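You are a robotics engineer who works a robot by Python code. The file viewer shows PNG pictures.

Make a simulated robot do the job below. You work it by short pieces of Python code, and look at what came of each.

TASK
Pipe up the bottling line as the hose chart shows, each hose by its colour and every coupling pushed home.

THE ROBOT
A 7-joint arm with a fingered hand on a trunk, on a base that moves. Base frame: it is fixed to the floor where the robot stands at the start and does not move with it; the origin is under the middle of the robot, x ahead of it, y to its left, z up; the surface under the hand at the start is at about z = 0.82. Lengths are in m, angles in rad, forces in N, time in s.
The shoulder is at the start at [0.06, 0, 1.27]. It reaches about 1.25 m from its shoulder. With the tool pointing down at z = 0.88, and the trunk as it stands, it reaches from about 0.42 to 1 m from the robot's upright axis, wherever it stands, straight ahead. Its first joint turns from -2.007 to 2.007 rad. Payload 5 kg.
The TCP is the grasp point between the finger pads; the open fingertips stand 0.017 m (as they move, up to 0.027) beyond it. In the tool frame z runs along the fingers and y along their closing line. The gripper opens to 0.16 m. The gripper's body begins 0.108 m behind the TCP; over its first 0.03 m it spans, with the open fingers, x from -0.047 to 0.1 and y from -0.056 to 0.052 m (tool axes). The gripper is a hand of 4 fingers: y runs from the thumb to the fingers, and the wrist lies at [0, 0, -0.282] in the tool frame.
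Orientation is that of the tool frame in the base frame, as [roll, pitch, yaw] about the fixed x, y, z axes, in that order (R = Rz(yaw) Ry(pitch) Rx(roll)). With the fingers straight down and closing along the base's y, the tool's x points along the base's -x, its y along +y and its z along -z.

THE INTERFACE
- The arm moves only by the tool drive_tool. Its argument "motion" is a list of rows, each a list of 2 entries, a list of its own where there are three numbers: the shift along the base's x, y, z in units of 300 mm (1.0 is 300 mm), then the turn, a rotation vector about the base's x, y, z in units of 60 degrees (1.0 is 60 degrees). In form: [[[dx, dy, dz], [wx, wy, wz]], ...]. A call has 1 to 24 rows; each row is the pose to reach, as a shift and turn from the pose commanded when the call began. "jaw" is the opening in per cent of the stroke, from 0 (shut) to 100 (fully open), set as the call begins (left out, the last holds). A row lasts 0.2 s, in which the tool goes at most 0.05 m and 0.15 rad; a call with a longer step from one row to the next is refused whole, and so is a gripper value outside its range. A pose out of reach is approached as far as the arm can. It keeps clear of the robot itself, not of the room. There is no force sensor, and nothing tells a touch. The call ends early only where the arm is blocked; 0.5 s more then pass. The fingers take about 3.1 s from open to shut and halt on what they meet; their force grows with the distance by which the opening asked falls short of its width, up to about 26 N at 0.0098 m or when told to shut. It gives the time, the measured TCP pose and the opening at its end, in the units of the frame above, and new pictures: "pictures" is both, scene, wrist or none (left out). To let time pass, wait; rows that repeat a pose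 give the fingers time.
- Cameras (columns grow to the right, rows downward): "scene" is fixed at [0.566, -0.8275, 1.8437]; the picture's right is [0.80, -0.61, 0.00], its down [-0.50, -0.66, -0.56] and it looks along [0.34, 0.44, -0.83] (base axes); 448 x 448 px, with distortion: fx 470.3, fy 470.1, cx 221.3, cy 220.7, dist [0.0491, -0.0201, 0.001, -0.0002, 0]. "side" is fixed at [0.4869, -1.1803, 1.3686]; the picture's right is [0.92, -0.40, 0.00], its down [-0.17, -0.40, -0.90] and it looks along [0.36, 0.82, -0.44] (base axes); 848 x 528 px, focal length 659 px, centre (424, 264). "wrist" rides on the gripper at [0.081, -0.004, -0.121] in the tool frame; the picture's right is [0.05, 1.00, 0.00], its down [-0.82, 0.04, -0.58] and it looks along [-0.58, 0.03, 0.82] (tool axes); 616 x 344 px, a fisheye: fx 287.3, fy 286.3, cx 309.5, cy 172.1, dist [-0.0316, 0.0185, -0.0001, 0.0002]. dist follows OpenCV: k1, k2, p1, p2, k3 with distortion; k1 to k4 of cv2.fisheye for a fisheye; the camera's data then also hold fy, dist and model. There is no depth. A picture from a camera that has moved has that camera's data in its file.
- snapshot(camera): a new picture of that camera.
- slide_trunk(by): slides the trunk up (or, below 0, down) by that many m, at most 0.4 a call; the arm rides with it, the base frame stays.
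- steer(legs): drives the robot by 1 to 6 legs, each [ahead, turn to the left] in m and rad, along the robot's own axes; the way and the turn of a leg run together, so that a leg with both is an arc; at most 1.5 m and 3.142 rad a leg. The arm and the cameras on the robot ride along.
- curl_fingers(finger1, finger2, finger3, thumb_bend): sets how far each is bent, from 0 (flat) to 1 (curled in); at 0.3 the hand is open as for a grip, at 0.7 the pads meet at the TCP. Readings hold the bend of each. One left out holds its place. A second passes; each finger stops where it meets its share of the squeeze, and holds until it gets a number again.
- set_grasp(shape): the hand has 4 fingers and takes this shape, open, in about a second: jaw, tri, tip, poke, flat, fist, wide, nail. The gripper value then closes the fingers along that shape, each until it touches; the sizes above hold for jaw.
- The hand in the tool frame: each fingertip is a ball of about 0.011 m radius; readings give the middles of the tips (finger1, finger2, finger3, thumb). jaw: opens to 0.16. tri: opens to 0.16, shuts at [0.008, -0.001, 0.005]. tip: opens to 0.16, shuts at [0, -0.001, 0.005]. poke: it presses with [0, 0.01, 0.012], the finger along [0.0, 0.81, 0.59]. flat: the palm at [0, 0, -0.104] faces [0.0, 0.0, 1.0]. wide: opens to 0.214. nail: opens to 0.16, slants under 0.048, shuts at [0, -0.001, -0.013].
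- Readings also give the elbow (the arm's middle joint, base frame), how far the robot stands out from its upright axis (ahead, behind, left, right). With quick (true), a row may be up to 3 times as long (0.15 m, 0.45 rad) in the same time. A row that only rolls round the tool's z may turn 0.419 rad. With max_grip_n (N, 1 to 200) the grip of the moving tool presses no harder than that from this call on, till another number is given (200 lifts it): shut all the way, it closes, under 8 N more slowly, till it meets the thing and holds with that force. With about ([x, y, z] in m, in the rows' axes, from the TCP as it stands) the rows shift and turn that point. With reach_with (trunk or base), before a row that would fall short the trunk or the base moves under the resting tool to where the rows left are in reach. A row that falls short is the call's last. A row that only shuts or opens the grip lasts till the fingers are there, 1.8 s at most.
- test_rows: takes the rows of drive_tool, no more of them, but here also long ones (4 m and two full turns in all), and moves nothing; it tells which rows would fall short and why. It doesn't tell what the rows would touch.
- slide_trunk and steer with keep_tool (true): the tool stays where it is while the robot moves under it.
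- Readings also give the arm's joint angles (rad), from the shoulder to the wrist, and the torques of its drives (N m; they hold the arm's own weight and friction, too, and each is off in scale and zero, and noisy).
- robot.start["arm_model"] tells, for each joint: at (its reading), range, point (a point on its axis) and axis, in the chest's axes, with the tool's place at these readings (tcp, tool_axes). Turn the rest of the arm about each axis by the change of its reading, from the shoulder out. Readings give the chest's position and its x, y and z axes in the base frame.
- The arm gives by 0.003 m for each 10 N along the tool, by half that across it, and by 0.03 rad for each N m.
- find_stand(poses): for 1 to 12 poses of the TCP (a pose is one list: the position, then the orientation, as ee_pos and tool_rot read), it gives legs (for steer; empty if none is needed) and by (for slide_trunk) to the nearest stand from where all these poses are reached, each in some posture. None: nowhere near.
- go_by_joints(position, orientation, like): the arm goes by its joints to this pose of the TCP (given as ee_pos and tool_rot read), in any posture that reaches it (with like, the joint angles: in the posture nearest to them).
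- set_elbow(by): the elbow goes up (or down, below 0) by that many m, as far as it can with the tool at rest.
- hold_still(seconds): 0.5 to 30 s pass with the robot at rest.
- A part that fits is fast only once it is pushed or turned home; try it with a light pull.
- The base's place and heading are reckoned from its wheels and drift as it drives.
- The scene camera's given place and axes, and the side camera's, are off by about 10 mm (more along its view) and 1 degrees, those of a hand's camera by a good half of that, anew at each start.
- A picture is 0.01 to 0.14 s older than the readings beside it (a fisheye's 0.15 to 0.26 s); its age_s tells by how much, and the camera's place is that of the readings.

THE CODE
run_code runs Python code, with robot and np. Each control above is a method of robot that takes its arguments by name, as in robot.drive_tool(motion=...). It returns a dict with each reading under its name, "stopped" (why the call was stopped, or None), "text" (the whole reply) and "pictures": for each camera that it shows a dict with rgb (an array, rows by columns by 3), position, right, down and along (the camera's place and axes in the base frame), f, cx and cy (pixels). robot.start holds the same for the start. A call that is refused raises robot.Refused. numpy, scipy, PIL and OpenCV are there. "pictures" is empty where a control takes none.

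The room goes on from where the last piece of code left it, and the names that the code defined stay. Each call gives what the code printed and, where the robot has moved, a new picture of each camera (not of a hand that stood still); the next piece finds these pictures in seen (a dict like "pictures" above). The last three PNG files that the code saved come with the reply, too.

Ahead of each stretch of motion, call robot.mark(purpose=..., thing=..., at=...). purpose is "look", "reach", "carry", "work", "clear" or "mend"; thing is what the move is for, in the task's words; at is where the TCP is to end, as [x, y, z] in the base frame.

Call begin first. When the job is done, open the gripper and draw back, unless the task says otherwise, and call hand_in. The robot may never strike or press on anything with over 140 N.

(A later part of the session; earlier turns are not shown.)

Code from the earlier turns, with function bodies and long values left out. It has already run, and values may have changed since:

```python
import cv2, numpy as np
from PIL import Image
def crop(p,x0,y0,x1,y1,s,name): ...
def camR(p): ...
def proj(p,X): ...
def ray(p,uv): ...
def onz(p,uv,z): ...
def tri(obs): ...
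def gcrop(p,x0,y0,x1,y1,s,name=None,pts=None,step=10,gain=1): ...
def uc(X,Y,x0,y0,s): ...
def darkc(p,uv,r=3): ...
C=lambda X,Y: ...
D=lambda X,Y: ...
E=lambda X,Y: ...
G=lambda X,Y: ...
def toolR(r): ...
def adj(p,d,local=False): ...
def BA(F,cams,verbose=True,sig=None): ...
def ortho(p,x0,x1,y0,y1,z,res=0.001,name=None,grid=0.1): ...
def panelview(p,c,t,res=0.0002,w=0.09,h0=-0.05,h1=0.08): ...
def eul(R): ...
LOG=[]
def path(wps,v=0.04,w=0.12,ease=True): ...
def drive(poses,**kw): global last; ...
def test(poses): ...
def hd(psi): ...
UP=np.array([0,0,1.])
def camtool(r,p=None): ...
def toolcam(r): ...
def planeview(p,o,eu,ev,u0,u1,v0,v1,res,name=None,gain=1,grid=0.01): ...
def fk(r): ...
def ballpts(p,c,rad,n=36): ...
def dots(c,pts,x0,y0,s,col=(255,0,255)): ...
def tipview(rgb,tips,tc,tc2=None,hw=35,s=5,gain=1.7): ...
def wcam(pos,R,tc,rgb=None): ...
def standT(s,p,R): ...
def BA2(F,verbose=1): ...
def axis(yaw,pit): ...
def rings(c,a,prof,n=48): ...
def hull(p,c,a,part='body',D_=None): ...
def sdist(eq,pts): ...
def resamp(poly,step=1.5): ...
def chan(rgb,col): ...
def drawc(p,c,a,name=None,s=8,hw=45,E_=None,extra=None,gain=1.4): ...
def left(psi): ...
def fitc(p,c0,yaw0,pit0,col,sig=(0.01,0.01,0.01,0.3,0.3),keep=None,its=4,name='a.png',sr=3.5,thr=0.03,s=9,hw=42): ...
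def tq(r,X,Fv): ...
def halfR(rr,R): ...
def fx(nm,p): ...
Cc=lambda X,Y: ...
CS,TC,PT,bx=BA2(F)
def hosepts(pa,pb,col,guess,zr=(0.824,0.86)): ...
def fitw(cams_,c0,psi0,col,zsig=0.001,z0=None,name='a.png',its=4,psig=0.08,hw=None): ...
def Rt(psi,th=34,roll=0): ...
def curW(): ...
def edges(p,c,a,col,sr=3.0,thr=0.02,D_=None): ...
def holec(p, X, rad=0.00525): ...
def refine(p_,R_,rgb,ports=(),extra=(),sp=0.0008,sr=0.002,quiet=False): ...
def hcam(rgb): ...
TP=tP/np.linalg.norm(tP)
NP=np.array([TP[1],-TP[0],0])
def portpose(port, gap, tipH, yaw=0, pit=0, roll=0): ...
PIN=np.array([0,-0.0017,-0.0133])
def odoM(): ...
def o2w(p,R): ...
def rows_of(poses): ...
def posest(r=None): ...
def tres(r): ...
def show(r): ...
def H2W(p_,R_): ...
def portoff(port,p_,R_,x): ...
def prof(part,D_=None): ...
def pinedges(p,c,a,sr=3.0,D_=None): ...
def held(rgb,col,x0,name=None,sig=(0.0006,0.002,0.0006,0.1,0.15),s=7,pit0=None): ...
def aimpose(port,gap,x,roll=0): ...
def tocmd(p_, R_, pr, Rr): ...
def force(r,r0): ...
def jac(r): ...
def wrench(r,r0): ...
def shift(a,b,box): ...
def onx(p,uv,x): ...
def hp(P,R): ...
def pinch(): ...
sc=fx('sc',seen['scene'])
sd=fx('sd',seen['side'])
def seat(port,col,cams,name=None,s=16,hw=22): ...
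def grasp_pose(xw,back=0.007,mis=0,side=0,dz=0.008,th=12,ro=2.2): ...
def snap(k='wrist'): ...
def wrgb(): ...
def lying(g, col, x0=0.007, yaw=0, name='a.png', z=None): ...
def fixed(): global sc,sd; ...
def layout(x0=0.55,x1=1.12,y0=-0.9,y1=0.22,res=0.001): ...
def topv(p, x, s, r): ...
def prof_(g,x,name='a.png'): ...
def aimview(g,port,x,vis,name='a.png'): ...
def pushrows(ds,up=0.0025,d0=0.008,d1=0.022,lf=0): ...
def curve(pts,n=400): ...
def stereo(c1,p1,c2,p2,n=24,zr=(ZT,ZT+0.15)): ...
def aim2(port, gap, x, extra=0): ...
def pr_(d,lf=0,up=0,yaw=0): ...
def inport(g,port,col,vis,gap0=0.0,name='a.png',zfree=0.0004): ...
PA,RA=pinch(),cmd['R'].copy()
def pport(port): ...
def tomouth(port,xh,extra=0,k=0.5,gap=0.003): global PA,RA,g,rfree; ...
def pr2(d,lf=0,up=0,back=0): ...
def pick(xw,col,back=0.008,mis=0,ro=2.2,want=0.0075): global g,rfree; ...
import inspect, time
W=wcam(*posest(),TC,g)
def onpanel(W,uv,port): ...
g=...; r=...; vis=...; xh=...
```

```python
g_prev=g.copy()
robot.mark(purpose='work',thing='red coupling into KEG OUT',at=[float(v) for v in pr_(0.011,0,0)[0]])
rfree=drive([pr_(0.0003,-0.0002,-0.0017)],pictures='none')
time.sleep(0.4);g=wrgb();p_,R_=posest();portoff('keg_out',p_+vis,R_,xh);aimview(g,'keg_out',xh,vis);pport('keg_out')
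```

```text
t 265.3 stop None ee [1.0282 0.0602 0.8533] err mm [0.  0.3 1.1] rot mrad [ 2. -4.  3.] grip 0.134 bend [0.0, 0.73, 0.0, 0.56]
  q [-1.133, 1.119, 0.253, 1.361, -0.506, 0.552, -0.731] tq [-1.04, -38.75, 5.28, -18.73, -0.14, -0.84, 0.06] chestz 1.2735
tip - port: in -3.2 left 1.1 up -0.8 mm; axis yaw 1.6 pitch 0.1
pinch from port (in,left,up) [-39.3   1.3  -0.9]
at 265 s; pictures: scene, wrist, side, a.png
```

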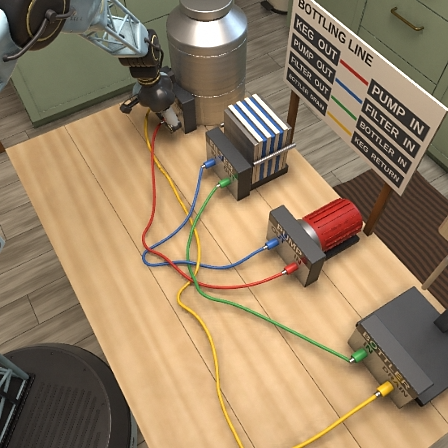

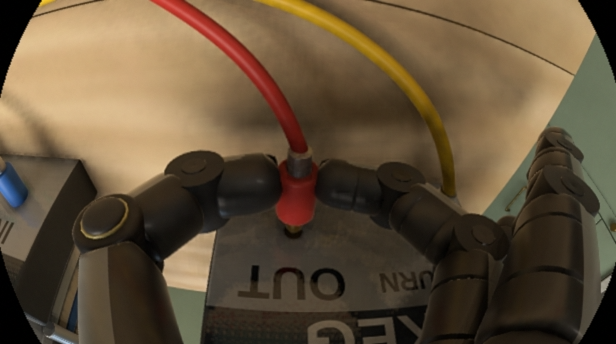

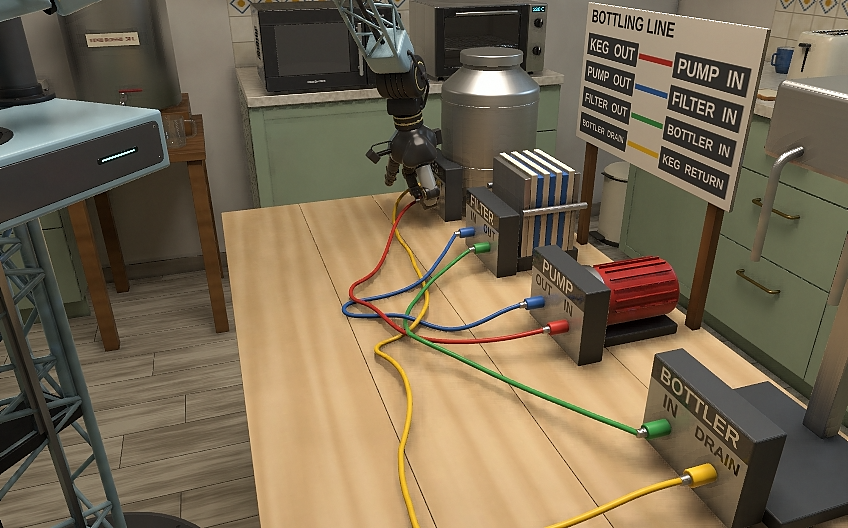

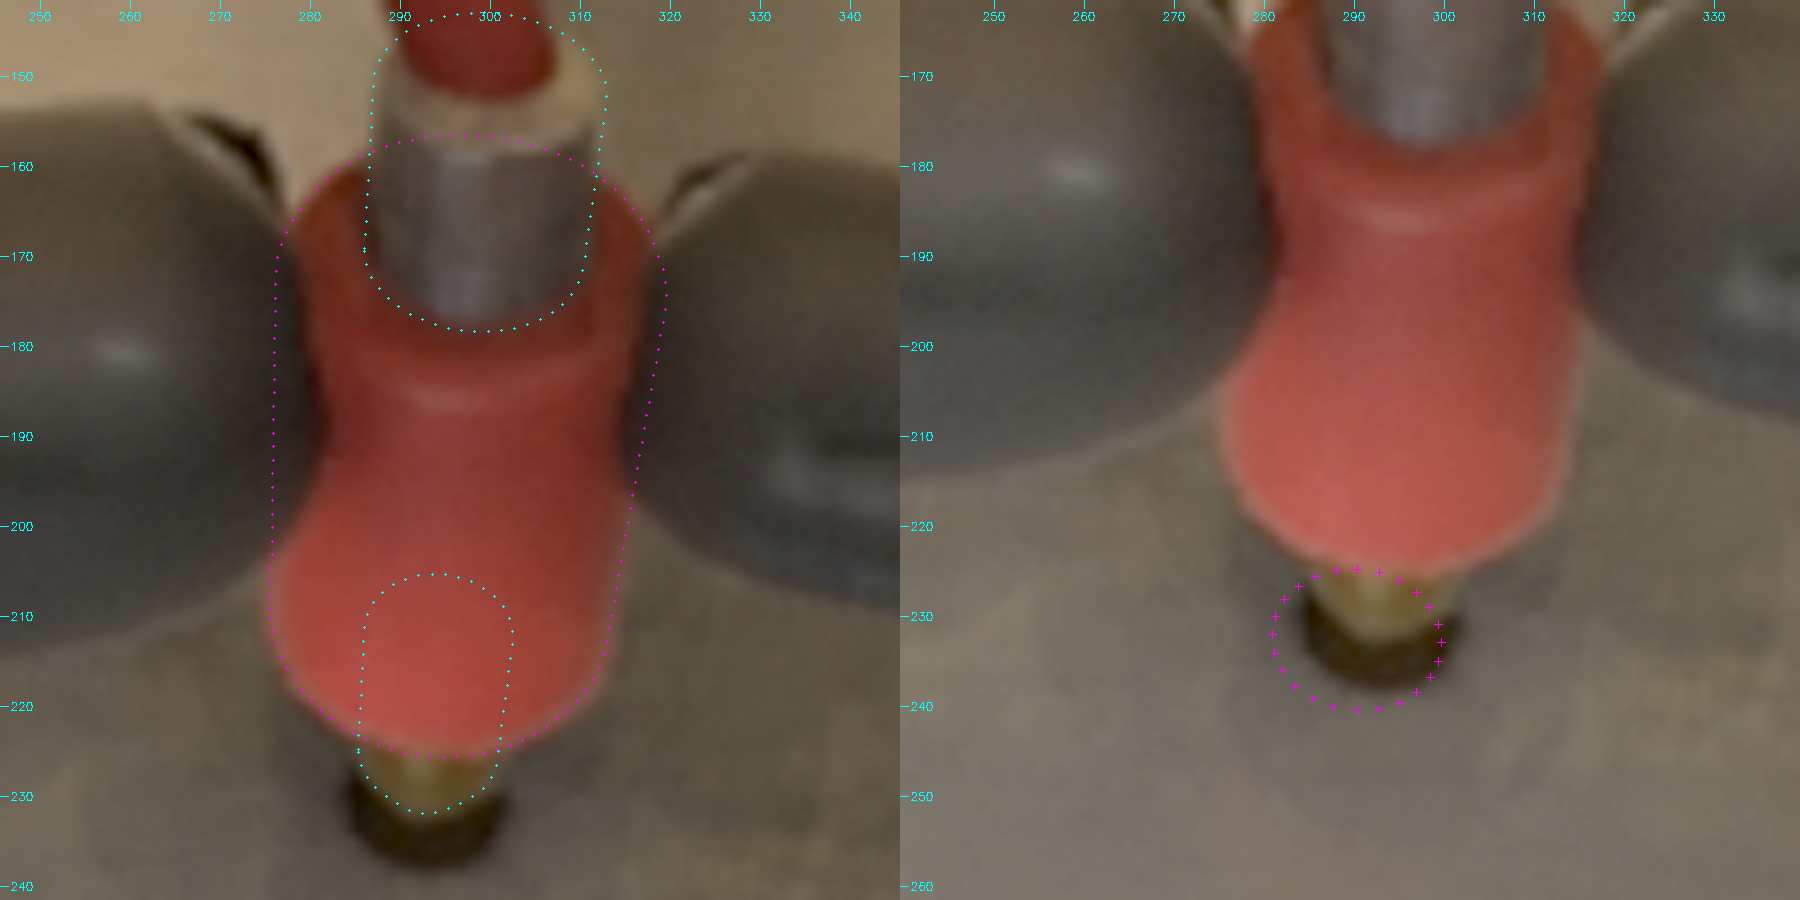

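```python
r=drive([pr_(0.004,-0.0001,-0.0016),pr_(0.0075,0.0,-0.0013),pr_(0.0105,0.0001,-0.001),pr_(0.0128,0.0002,-0.0006)],pictures='none')
F=force(r,rfree);p_,R_=posest();o,a=portoff('keg_out',p_+vis,R_,xh);pport('keg_out')
time.sleep(0.35);g=wrgb();inport(g,'keg_out','r',vis,0.006)
```

```text
t 266.4 stop None ee [1.0382 0.0595 0.8532] err mm [-2.5  0.5 -0.1] rot mrad [ 0. -6.  0.] grip 0.1339 bend [0.0, 0.73, 0.0, 0.56]
  q [-1.126, 1.133, 0.262, 1.328, -0.504, 0.572, -0.747] tq [1.51, -40.99, 2.16, -24.6, -0.69, -3.2, -0.03] chestz 1.2744
force on hand N: in -11.0 left -3.0 up 3.4
tip - port: in 6.8 left 1.3 up -0.9 mm; axis yaw 1.5 pitch 0.2
pinch from port (in,left,up) [-29.3   1.6  -1. ]
gap 7.6 left 0.1 up 0.2 yaw 6.0 pit 0.2 | centre from pinch (in,left,up) [ 7.2 -1.4  1.2] 81
at 266 s; pictures: scene, wrist, side, a.png
```

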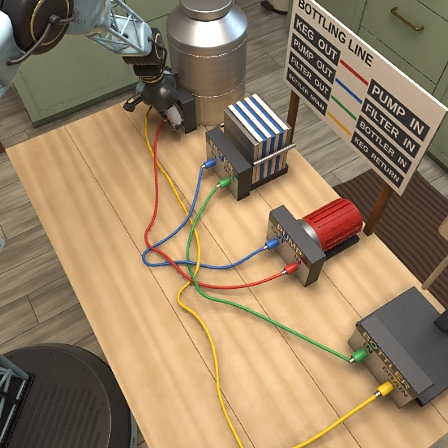

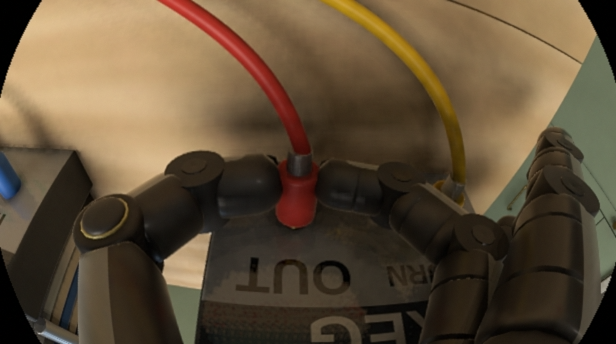

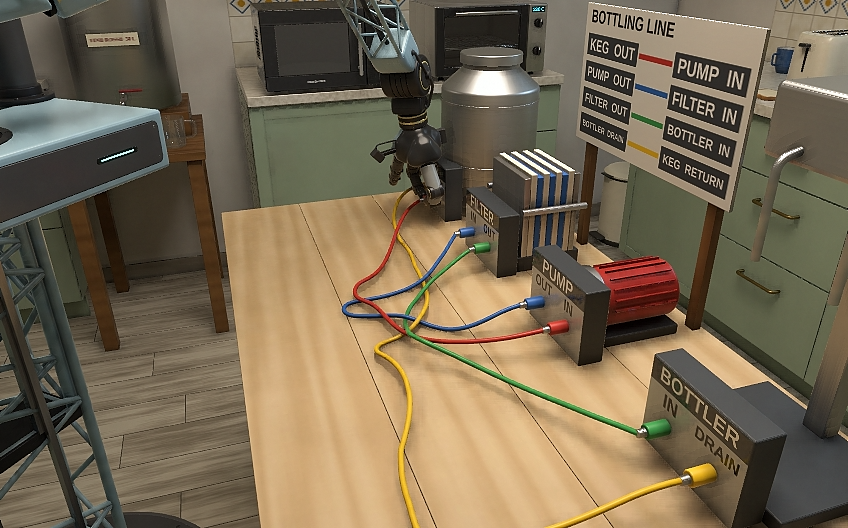

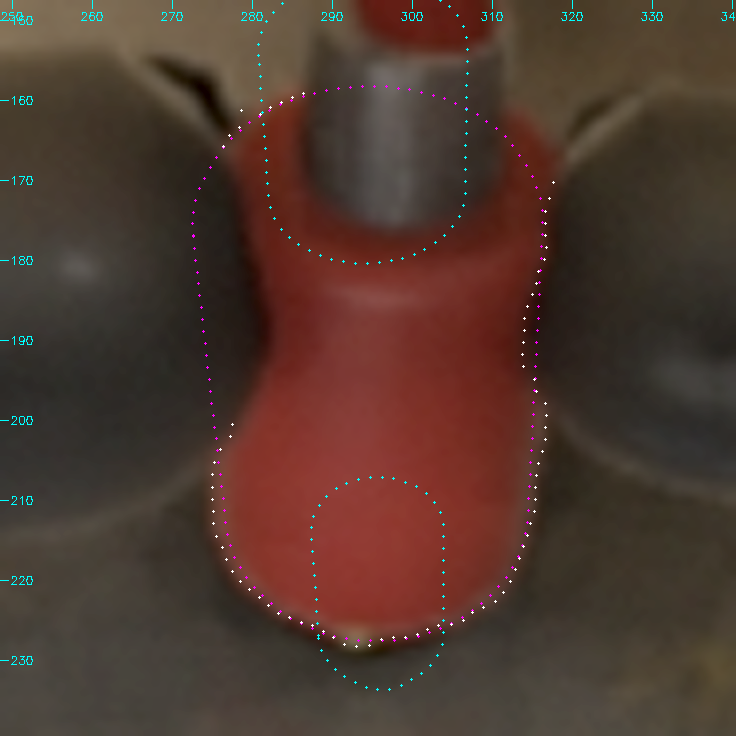

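```python
r=drive([pr_(0.0132,0.0002,0.0006),pr_(0.0138,0.0002,0.0012)],pictures='none')
F=force(r,rfree);p_,R_=posest();o,a=portoff('keg_out',p_+vis,R_,xh);pport('keg_out')
time.sleep(0.35);g=wrgb();inport(g,'keg_out','r',vis,0.006)
```

```text
t 267.2 stop None ee [1.039  0.0591 0.8533] err mm [-2.7  0.2 -1.8] rot mrad [-2. -5.  1.] grip 0.1339 bend [0.0, 0.73, 0.0, 0.56]
  q [-1.126, 1.131, 0.262, 1.328, -0.504, 0.574, -0.749] tq [2.24, -42.17, 3.09, -26.12, -0.76, -3.25, 0.04] chestz 1.2743
force on hand N: in -11.2 left -3.1 up 1.7
tip - port: in 7.6 left 1.1 up -0.8 mm; axis yaw 1.5 pitch 0.2
pinch from port (in,left,up) [-28.5   1.3  -0.9]
gap 7.6 left -0.2 up 0.0 yaw 4.8 pit 0.0 | centre from pinch (in,left,up) [ 6.4 -1.5  0.9] 85
at 267 s; pictures: scene, wrist, side, a.png
```

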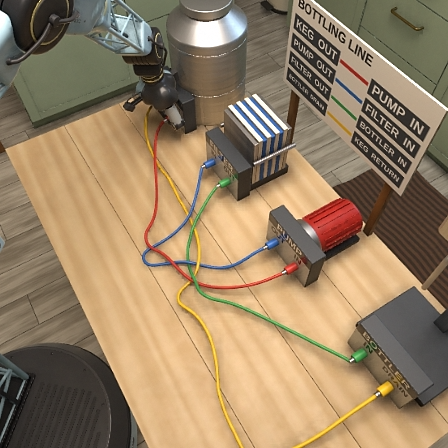

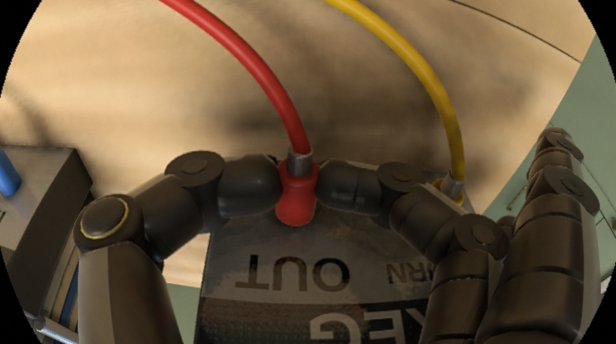

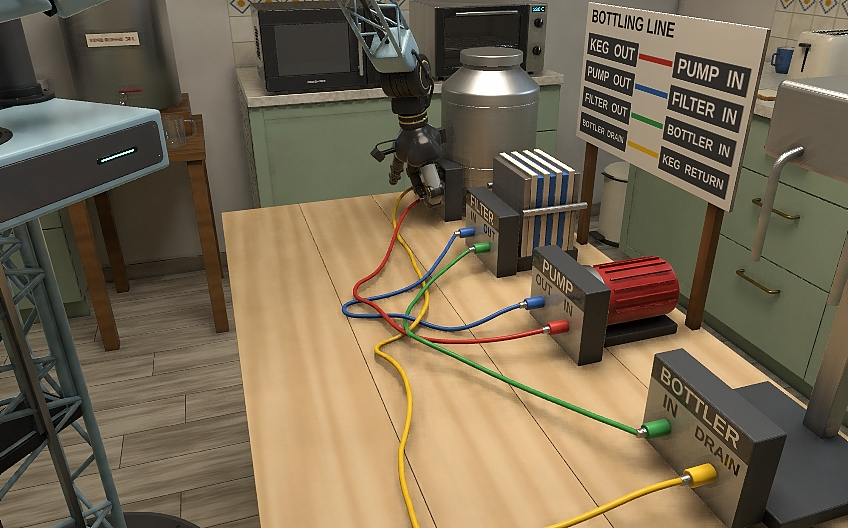

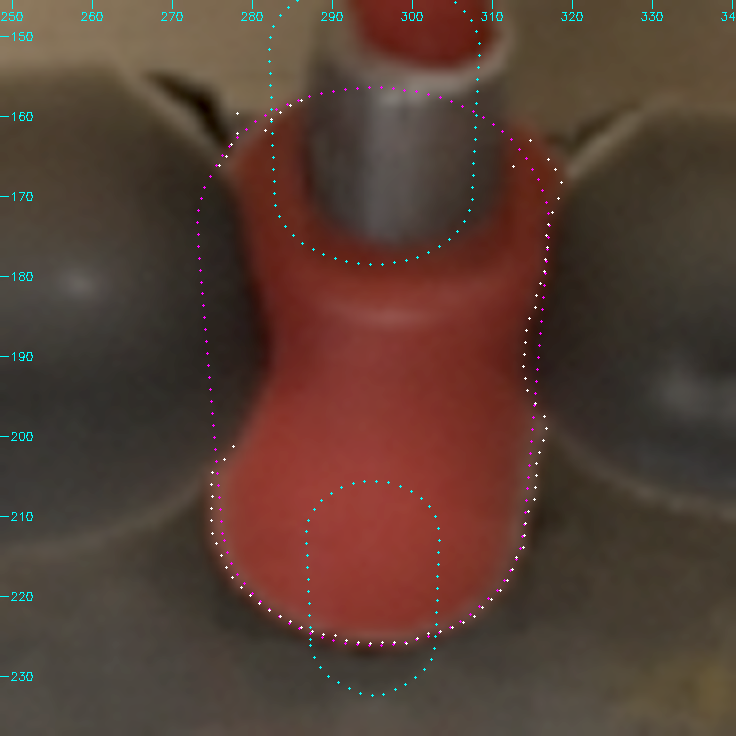

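```python
n0=pr_(0.0108,-0.0002,0.0)
r=drive([n0],pictures='none')
r=drive([n0]*4,jaw=15,pictures='none')
r=drive([pr_(0.006,-0.0003,-0.0005),pr_(-0.001,-0.0004,-0.001),pr_(-0.0062,-0.0005,-0.0012)],pictures='none')
rfree=r
time.sleep(0.35);g=wrgb();pport('keg_out');xi=inport(g,'keg_out','r',vis,0.006)
```

```text
t 267.8 stop None ee [1.0388 0.0589 0.8533] err mm [ 0.2  0.  -0.6] rot mrad [ 0. -5. -1.] grip 0.134 bend [0.0, 0.73, 0.0, 0.56]
  q [-1.126, 1.131, 0.26, 1.33, -0.504, 0.571, -0.745] tq [0.97, -38.48, 4.14, -20.53, -0.4, -0.92, -0.05] chestz 1.2726
t 269.9 stop None ee [1.0394 0.0593 0.8533] err mm [ 0.8  0.4 -0.6] rot mrad [ 4. -7.  6.] grip 0.0255 bend [0.01, 0.69, 0.01, 0.54]
  q [-1.122, 1.131, 0.264, 1.332, -0.506, 0.569, -0.752] tq [0.62, -39.25, 3.8, -18.77, -0.23, -0.75, 0.12] chestz 1.2726
t 270.9 stop None ee [1.0223 0.0601 0.8522] err mm [ 0.6 -0.2 -0.5] rot mrad [ 1. -6. -1.] grip 0.0255 bend [0.01, 0.69, 0.03, 0.54]
  q [-1.138, 1.11, 0.248, 1.386, -0.51, 0.536, -0.717] tq [-0.43, -38.75, 4.87, -18.6, -0.16, -0.34, -0.1] chestz 1.2726
pinch from port (in,left,up) [-45.2   0.5  -2. ]
gap 8.0 left -0.2 up 0.2 yaw 2.1 pit 0.2 | centre from pinch (in,left,up) [22.7 -0.7  2.2] 94
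at 271 s; pictures: scene, wrist, side, a.png
```

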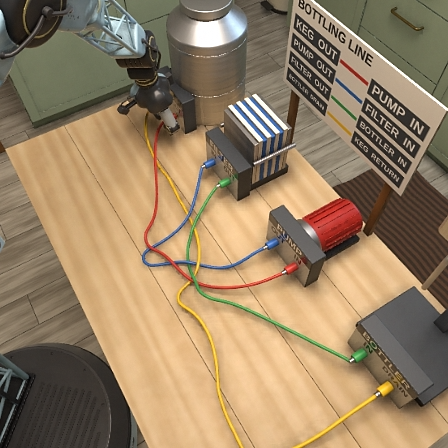

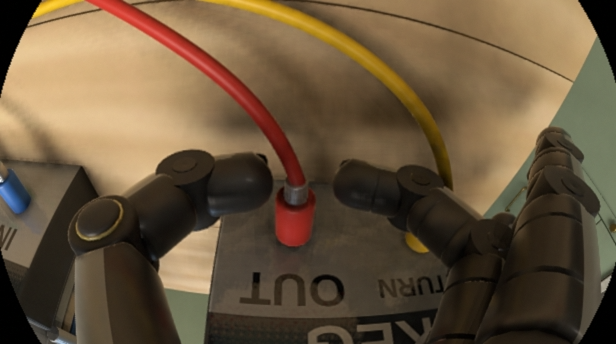

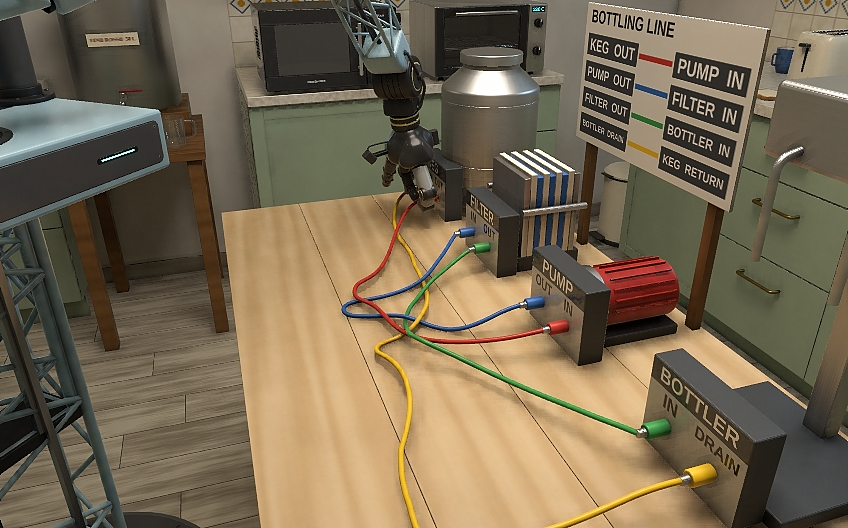

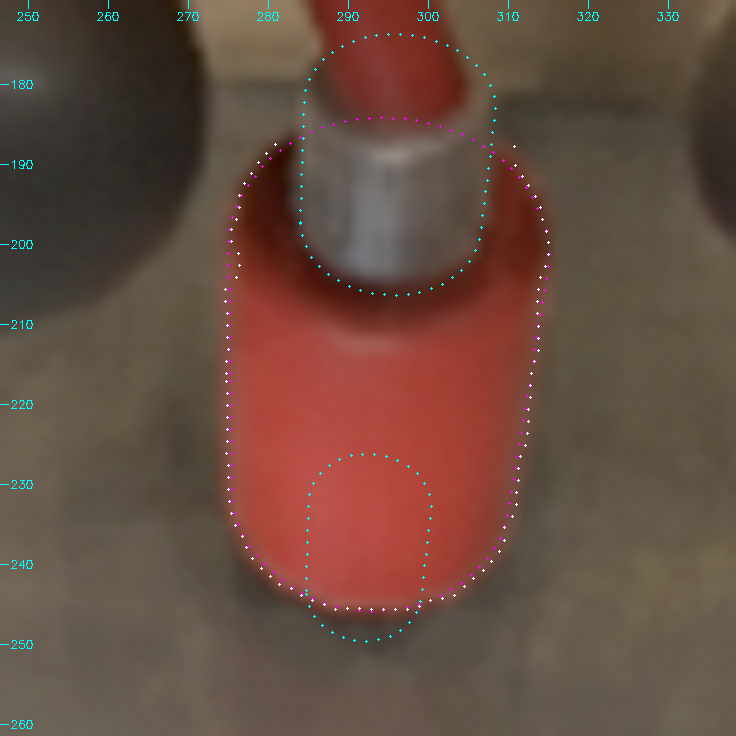

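```python
n1=pr_(-0.0055,-0.0008,-0.0008)
r=drive([n1]*6,jaw=0,pictures='none')
r=robot.curl_fingers(finger1=0,finger3=0);last=r;print(r['bend'],r['fingertips'],r['stopped'])
force(r,rfree)
time.sleep(0.35);g=wrgb();pport('keg_out');xi=inport(g,'keg_out','r',vis,0.007)
```

```text
t 273.4 stop None ee [1.0231 0.0594 0.8516] err mm [ 0.7 -0.5 -1.5] rot mrad [ 1. -4. -1.] grip 0.0034 bend [0.23, 0.75, 0.2, 0.59]
  q [-1.136, 1.112, 0.25, 1.381, -0.508, 0.541, -0.723] tq [-1.32, -39.08, 5.39, -17.64, -0.13, -1.05, -0.17] chestz 1.2726
[0.0, 0.75, 0.04, 0.59] [[0.0292, 0.1259, -0.016], [0.0003, 0.0094, -0.0125], [-0.0302, 0.1194, -0.0111], [0.0002, -0.0169, -0.0145]] None
force on hand N: in -0.7 left -2.0 up 1.1
pinch from port (in,left,up) [-44.3   0.   -2.7]
gap 6.5 left -0.0 up 0.1 yaw 3.1 pit 0.0 | centre from pinch (in,left,up) [23.3 -0.1  2.8] 70
at 274 s; pictures: scene, wrist, side, a.png
```

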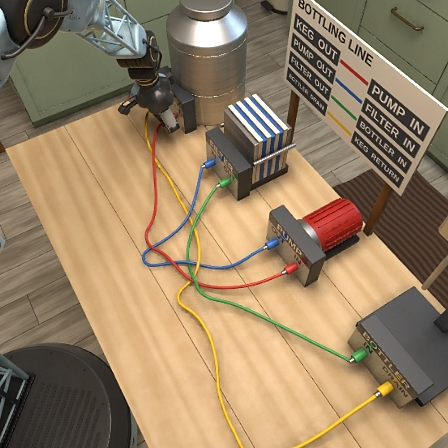

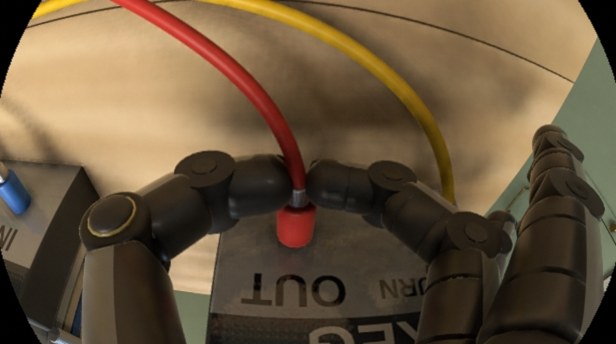

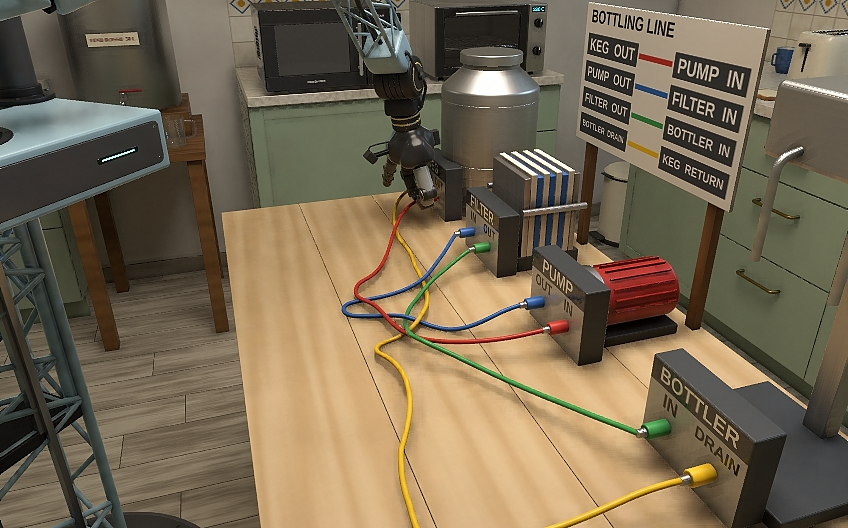

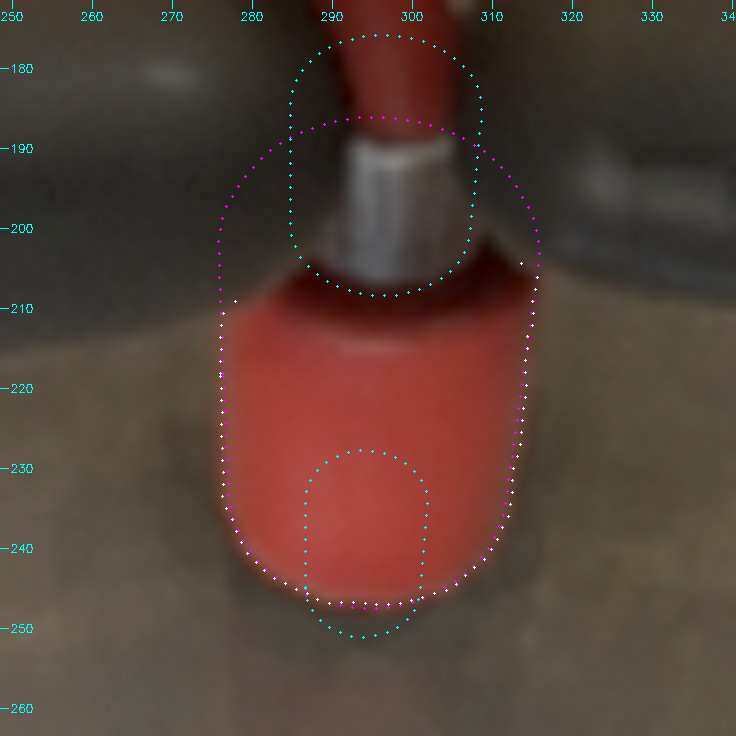

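```python
robot.mark(purpose='work',thing='red coupling into KEG OUT',at=[float(v) for v in pr_(0.008,-0.001,0.002)[0]])
r=drive([pr_(-0.002,-0.0008,0.0002),pr_(0.0015,-0.0009,0.0012),pr_(0.005,-0.001,0.0018),pr_(0.0078,-0.001,0.002)],pictures='none')
F=force(r,rfree);v=pport('keg_out')
time.sleep(0.35);g=wrgb();xi=inport(g,'keg_out','r',vis,0.001)
```

```text
t 275.6 stop None ee [1.0316 0.0599 0.8527] err mm [-4.   1.6 -3.2] rot mrad [ 1. -3.  1.] grip 0.1306 bend [0.0, 0.75, 0.05, 0.59]
  q [-1.129, 1.122, 0.257, 1.353, -0.506, 0.56, -0.735] tq [3.69, -44.98, 1.32, -32.03, -1.2, -4.88, -0.22] chestz 1.2735
force on hand N: in -20.3 left -6.8 up 3.0
pinch from port (in,left,up) [-35.9   1.4  -1.5]
gap -0.9 left 1.3 up 0.1 yaw -0.4 pit 0.0 | centre from pinch (in,left,up) [22.3 -0.1  1.6] 66
at 276 s; pictures: scene, wrist, side, a.png
```

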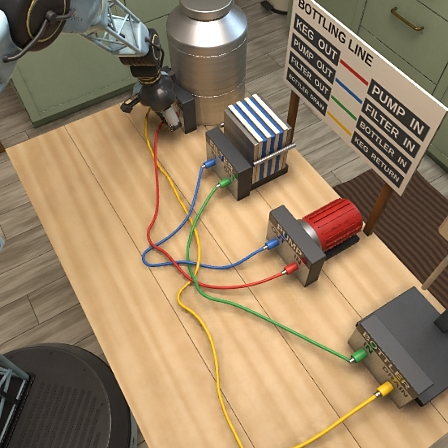

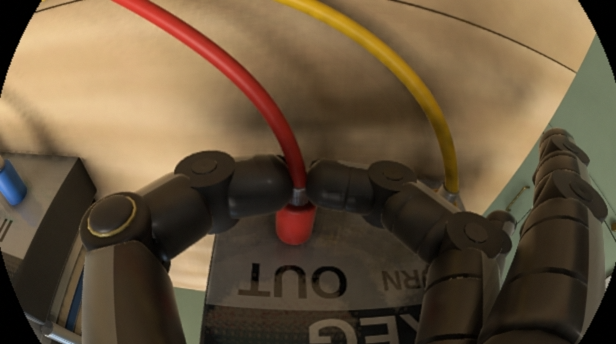

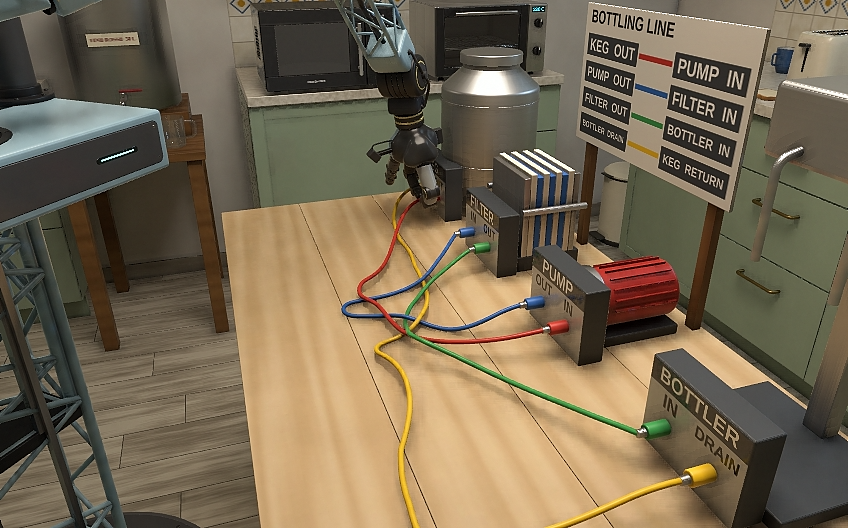

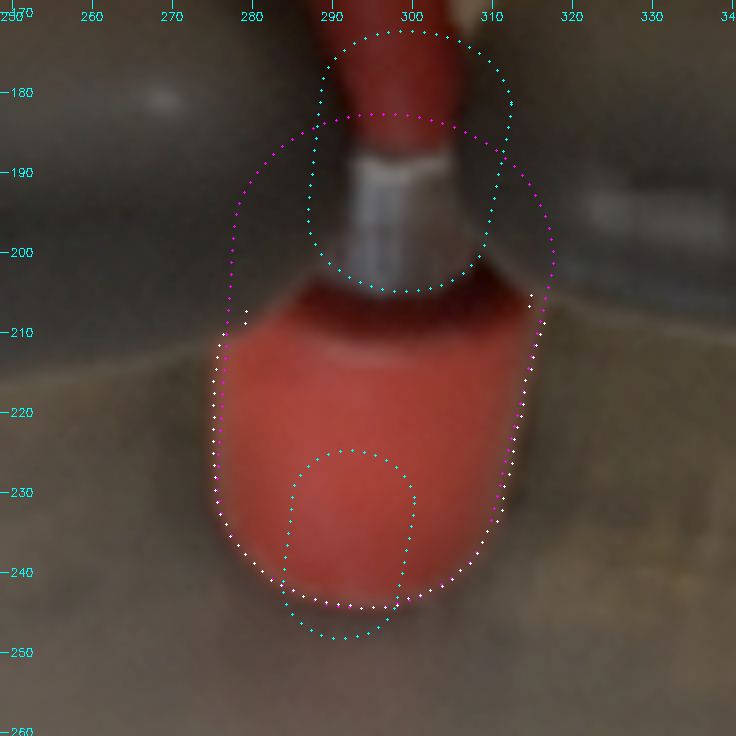

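```python
r=drive([pr_(0.0035,-0.0007,0.0005),pr_(-0.001,-0.0003,-0.0005)],pictures='none')
F=force(r,rfree);v=pport('keg_out')
time.sleep(0.35);g=wrgb();xi=inport(g,'keg_out','r',vis,0.0)
```

```text
t 276.4 stop None ee [1.029  0.0591 0.8533] err mm [ 2.1 -0.8 -0.1] rot mrad [ 2. -5. -1.] grip 0.1305 bend [0.0, 0.74, 0.05, 0.87]
  q [-1.133, 1.117, 0.253, 1.361, -0.508, 0.552, -0.73] tq [-1.31, -38.17, 5.49, -15.97, -0.05, 0.33, -0.16] chestz 1.2743
force on hand N: in 3.3 left 1.0 up -0.3
pinch from port (in,left,up) [-38.4   0.3  -0.9]
gap -1.0 left 0.7 up 0.1 yaw 0.1 pit 0.0 | centre from pinch (in,left,up) [24.9  0.4  1. ] 67
at 276 s; pictures: scene, wrist, side, a.png
```

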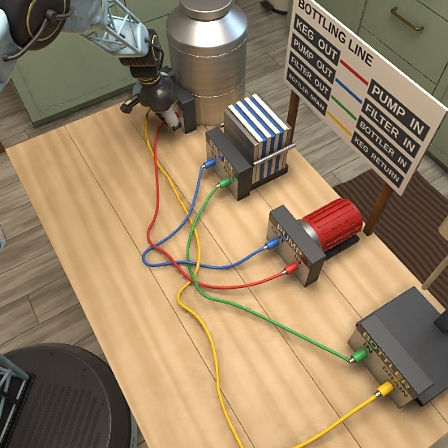

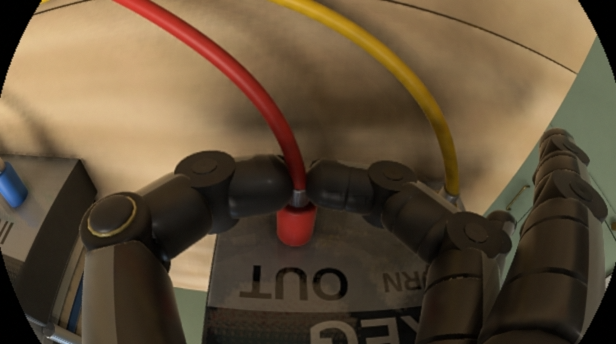

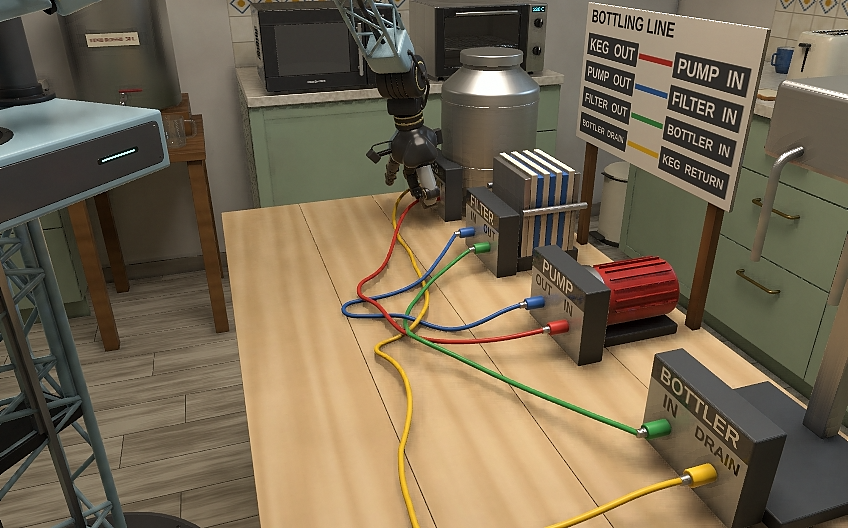

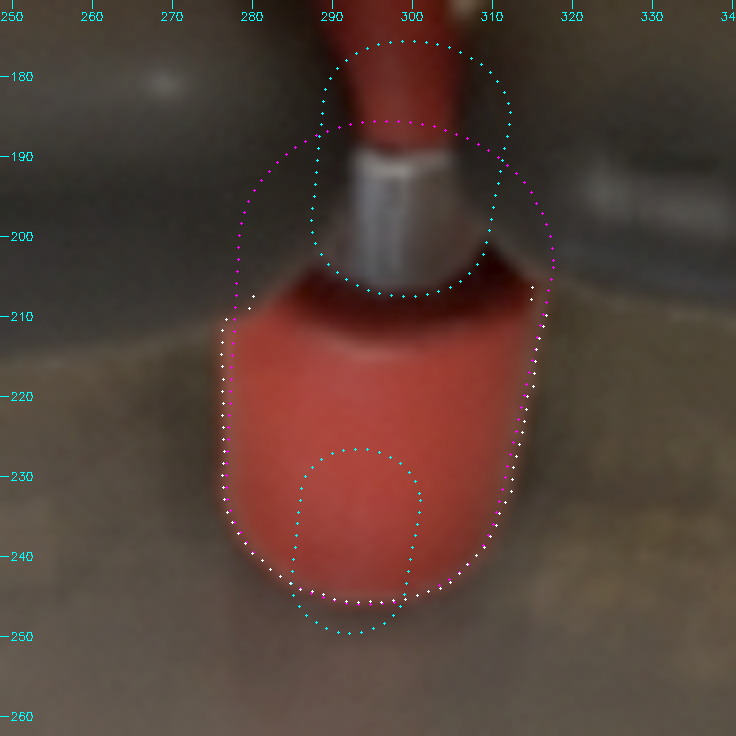

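```python
r=drive([pr_(-0.0032,-0.0002,-0.0008)],pictures='none')
F=force(r,rfree);v=pport('keg_out')
time.sleep(0.35);g=wrgb();xi=inport(g,'keg_out','r',vis,0.0)
```

```text
t 276.8 stop None ee [1.0286 0.0591 0.8535] err mm [ 3.9 -1.2  0.4] rot mrad [ 2. -4. -0.] grip 0.1306 bend [0.0, 0.74, 0.05, 0.87]
  q [-1.131, 1.115, 0.255, 1.365, -0.508, 0.552, -0.73] tq [-3.01, -37.79, 6.98, -11.12, 0.35, 1.62, 0.02] chestz 1.2743
force on hand N: in 10.3 left 2.8 up -2.9
pinch from port (in,left,up) [-38.8   0.2  -0.7]
gap -0.9 left 0.6 up 0.1 yaw 0.1 pit 0.0 | centre from pinch (in,left,up) [25.2  0.4  0.8] 67
at 277 s; pictures: scene, wrist, side, a.png
```

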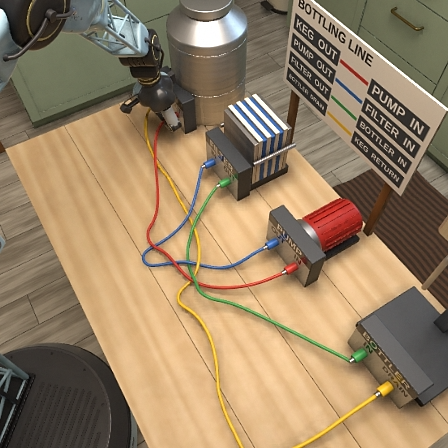

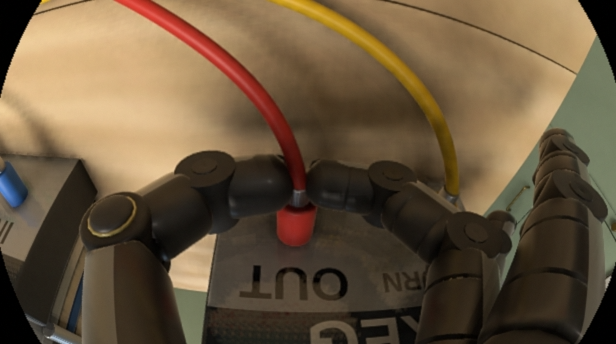

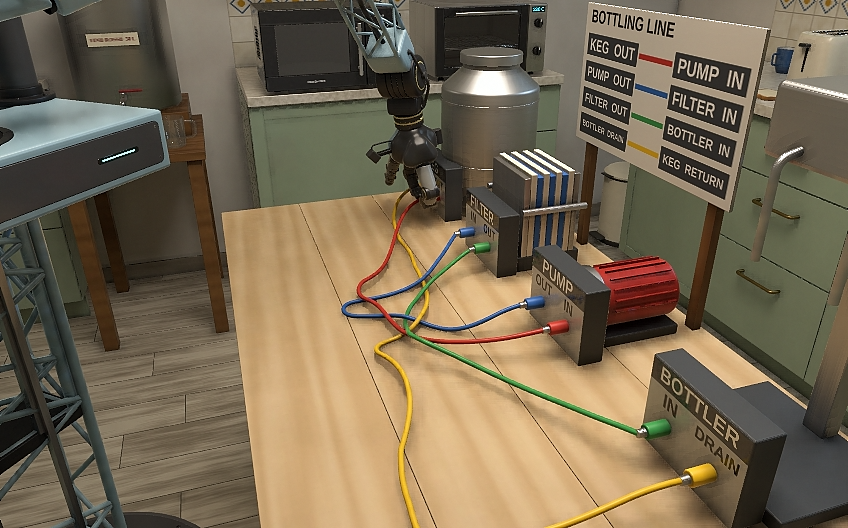

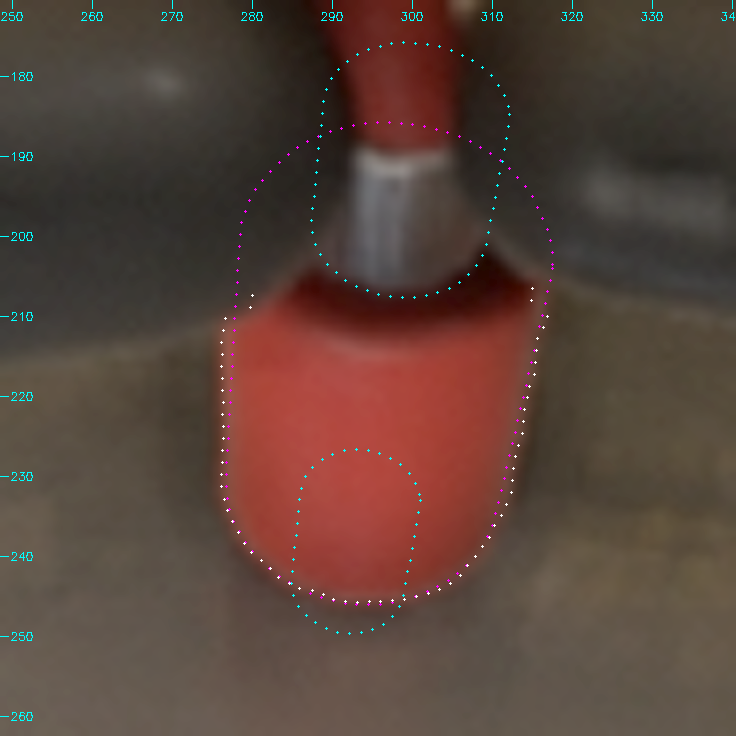

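```python
n0=pr_(0.0007,-0.0006,0.0);P0=n0[0]+n0[1]@PIN
w1=hp(P0-NP*0.008+UP*0.03,RA);w2=hp(P0-NP*0.04+UP*0.07,RA);w3=hp(P0-NP*0.17+UP*0.17,RA)
robot.mark(purpose='clear',thing='red coupling in KEG OUT',at=[float(v) for v in w3[0]])
r=drive([n0]*5,jaw=17,pictures='none')
if r['grip_width']>0.02 and r['shape']=='nail':
    ps=path([w1,w2,w3],v=0.03,w=0.1)
    k=next(i for i,(p,R) in enumerate(ps) if (p+R@PIN)[2]>P0[2]+0.05)
    r=drive(ps[:k+1],pictures='none')
    time.sleep(0.3);g=wrgb();Image.fromarray(gcrop(wcam(*posest(),TC,g),200,130,440,300,5,gain=1.4)).save('c.png')
    r=drive(ps[k+1:],jaw=100,pictures='none')
    time.sleep(1.5);fixed()
    names=['keg_ret','keg_out','fil_in','fil_out','pump_out','pump_in','bot_in','bot_drain'];cols='yrbgbrgy'
    Image.fromarray(np.hstack([seat(n,c,[sd],s=6,hw=20) for n,c in zip(names,cols)])).save('a.png')
    Image.fromarray(np.hstack([seat(n,c,[sc],s=7,hw=16) for n,c in zip(names,cols)])).save('b.png')
```

```text
t 277.9 stop None ee [1.0286 0.059  0.8548] err mm [ 0.1 -0.5  0.9] rot mrad [ 2. -4. -0.] grip 0.0283 bend [0.01, 0.68, 0.01, 0.53]
  q [-1.131, 1.117, 0.255, 1.361, -0.506, 0.555, -0.731] tq [-1.16, -38.8, 4.24, -17.87, -0.12, -0.52, -0.14] chestz 1.2743
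t 279.0 stop None ee [0.9992 0.0622 0.9142] err mm [ 0.6 -0.4  0.3] rot mrad [ 4. -5.  1.] grip 0.0283 bend [0.01, 0.68, 0.01, 0.54]
  q [-1.136, 0.988, 0.264, 1.485, -0.497, 0.559, -0.702] tq [0.03, -36.93, 4.56, -17.72, -0.1, -0.45, -0.1] chestz 1.2743
t 280.9 stop None ee [0.8615 0.078  1.0266] err mm [2.  0.7 2.7] rot mrad [ 4. -4.  1.] grip 0.1323 bend [0.01, 0.35, 0.01, 0.38]
  q [-1.216, 0.672, 0.274, 1.838, -0.476, 0.527, -0.555] tq [-0.62, -30.21, 3.54, -17.58, -0.1, -0.38, -0.11] chestz 1.2743
at 281 s; pictures: scene, wrist, side, c.png, a.png, b.png
```

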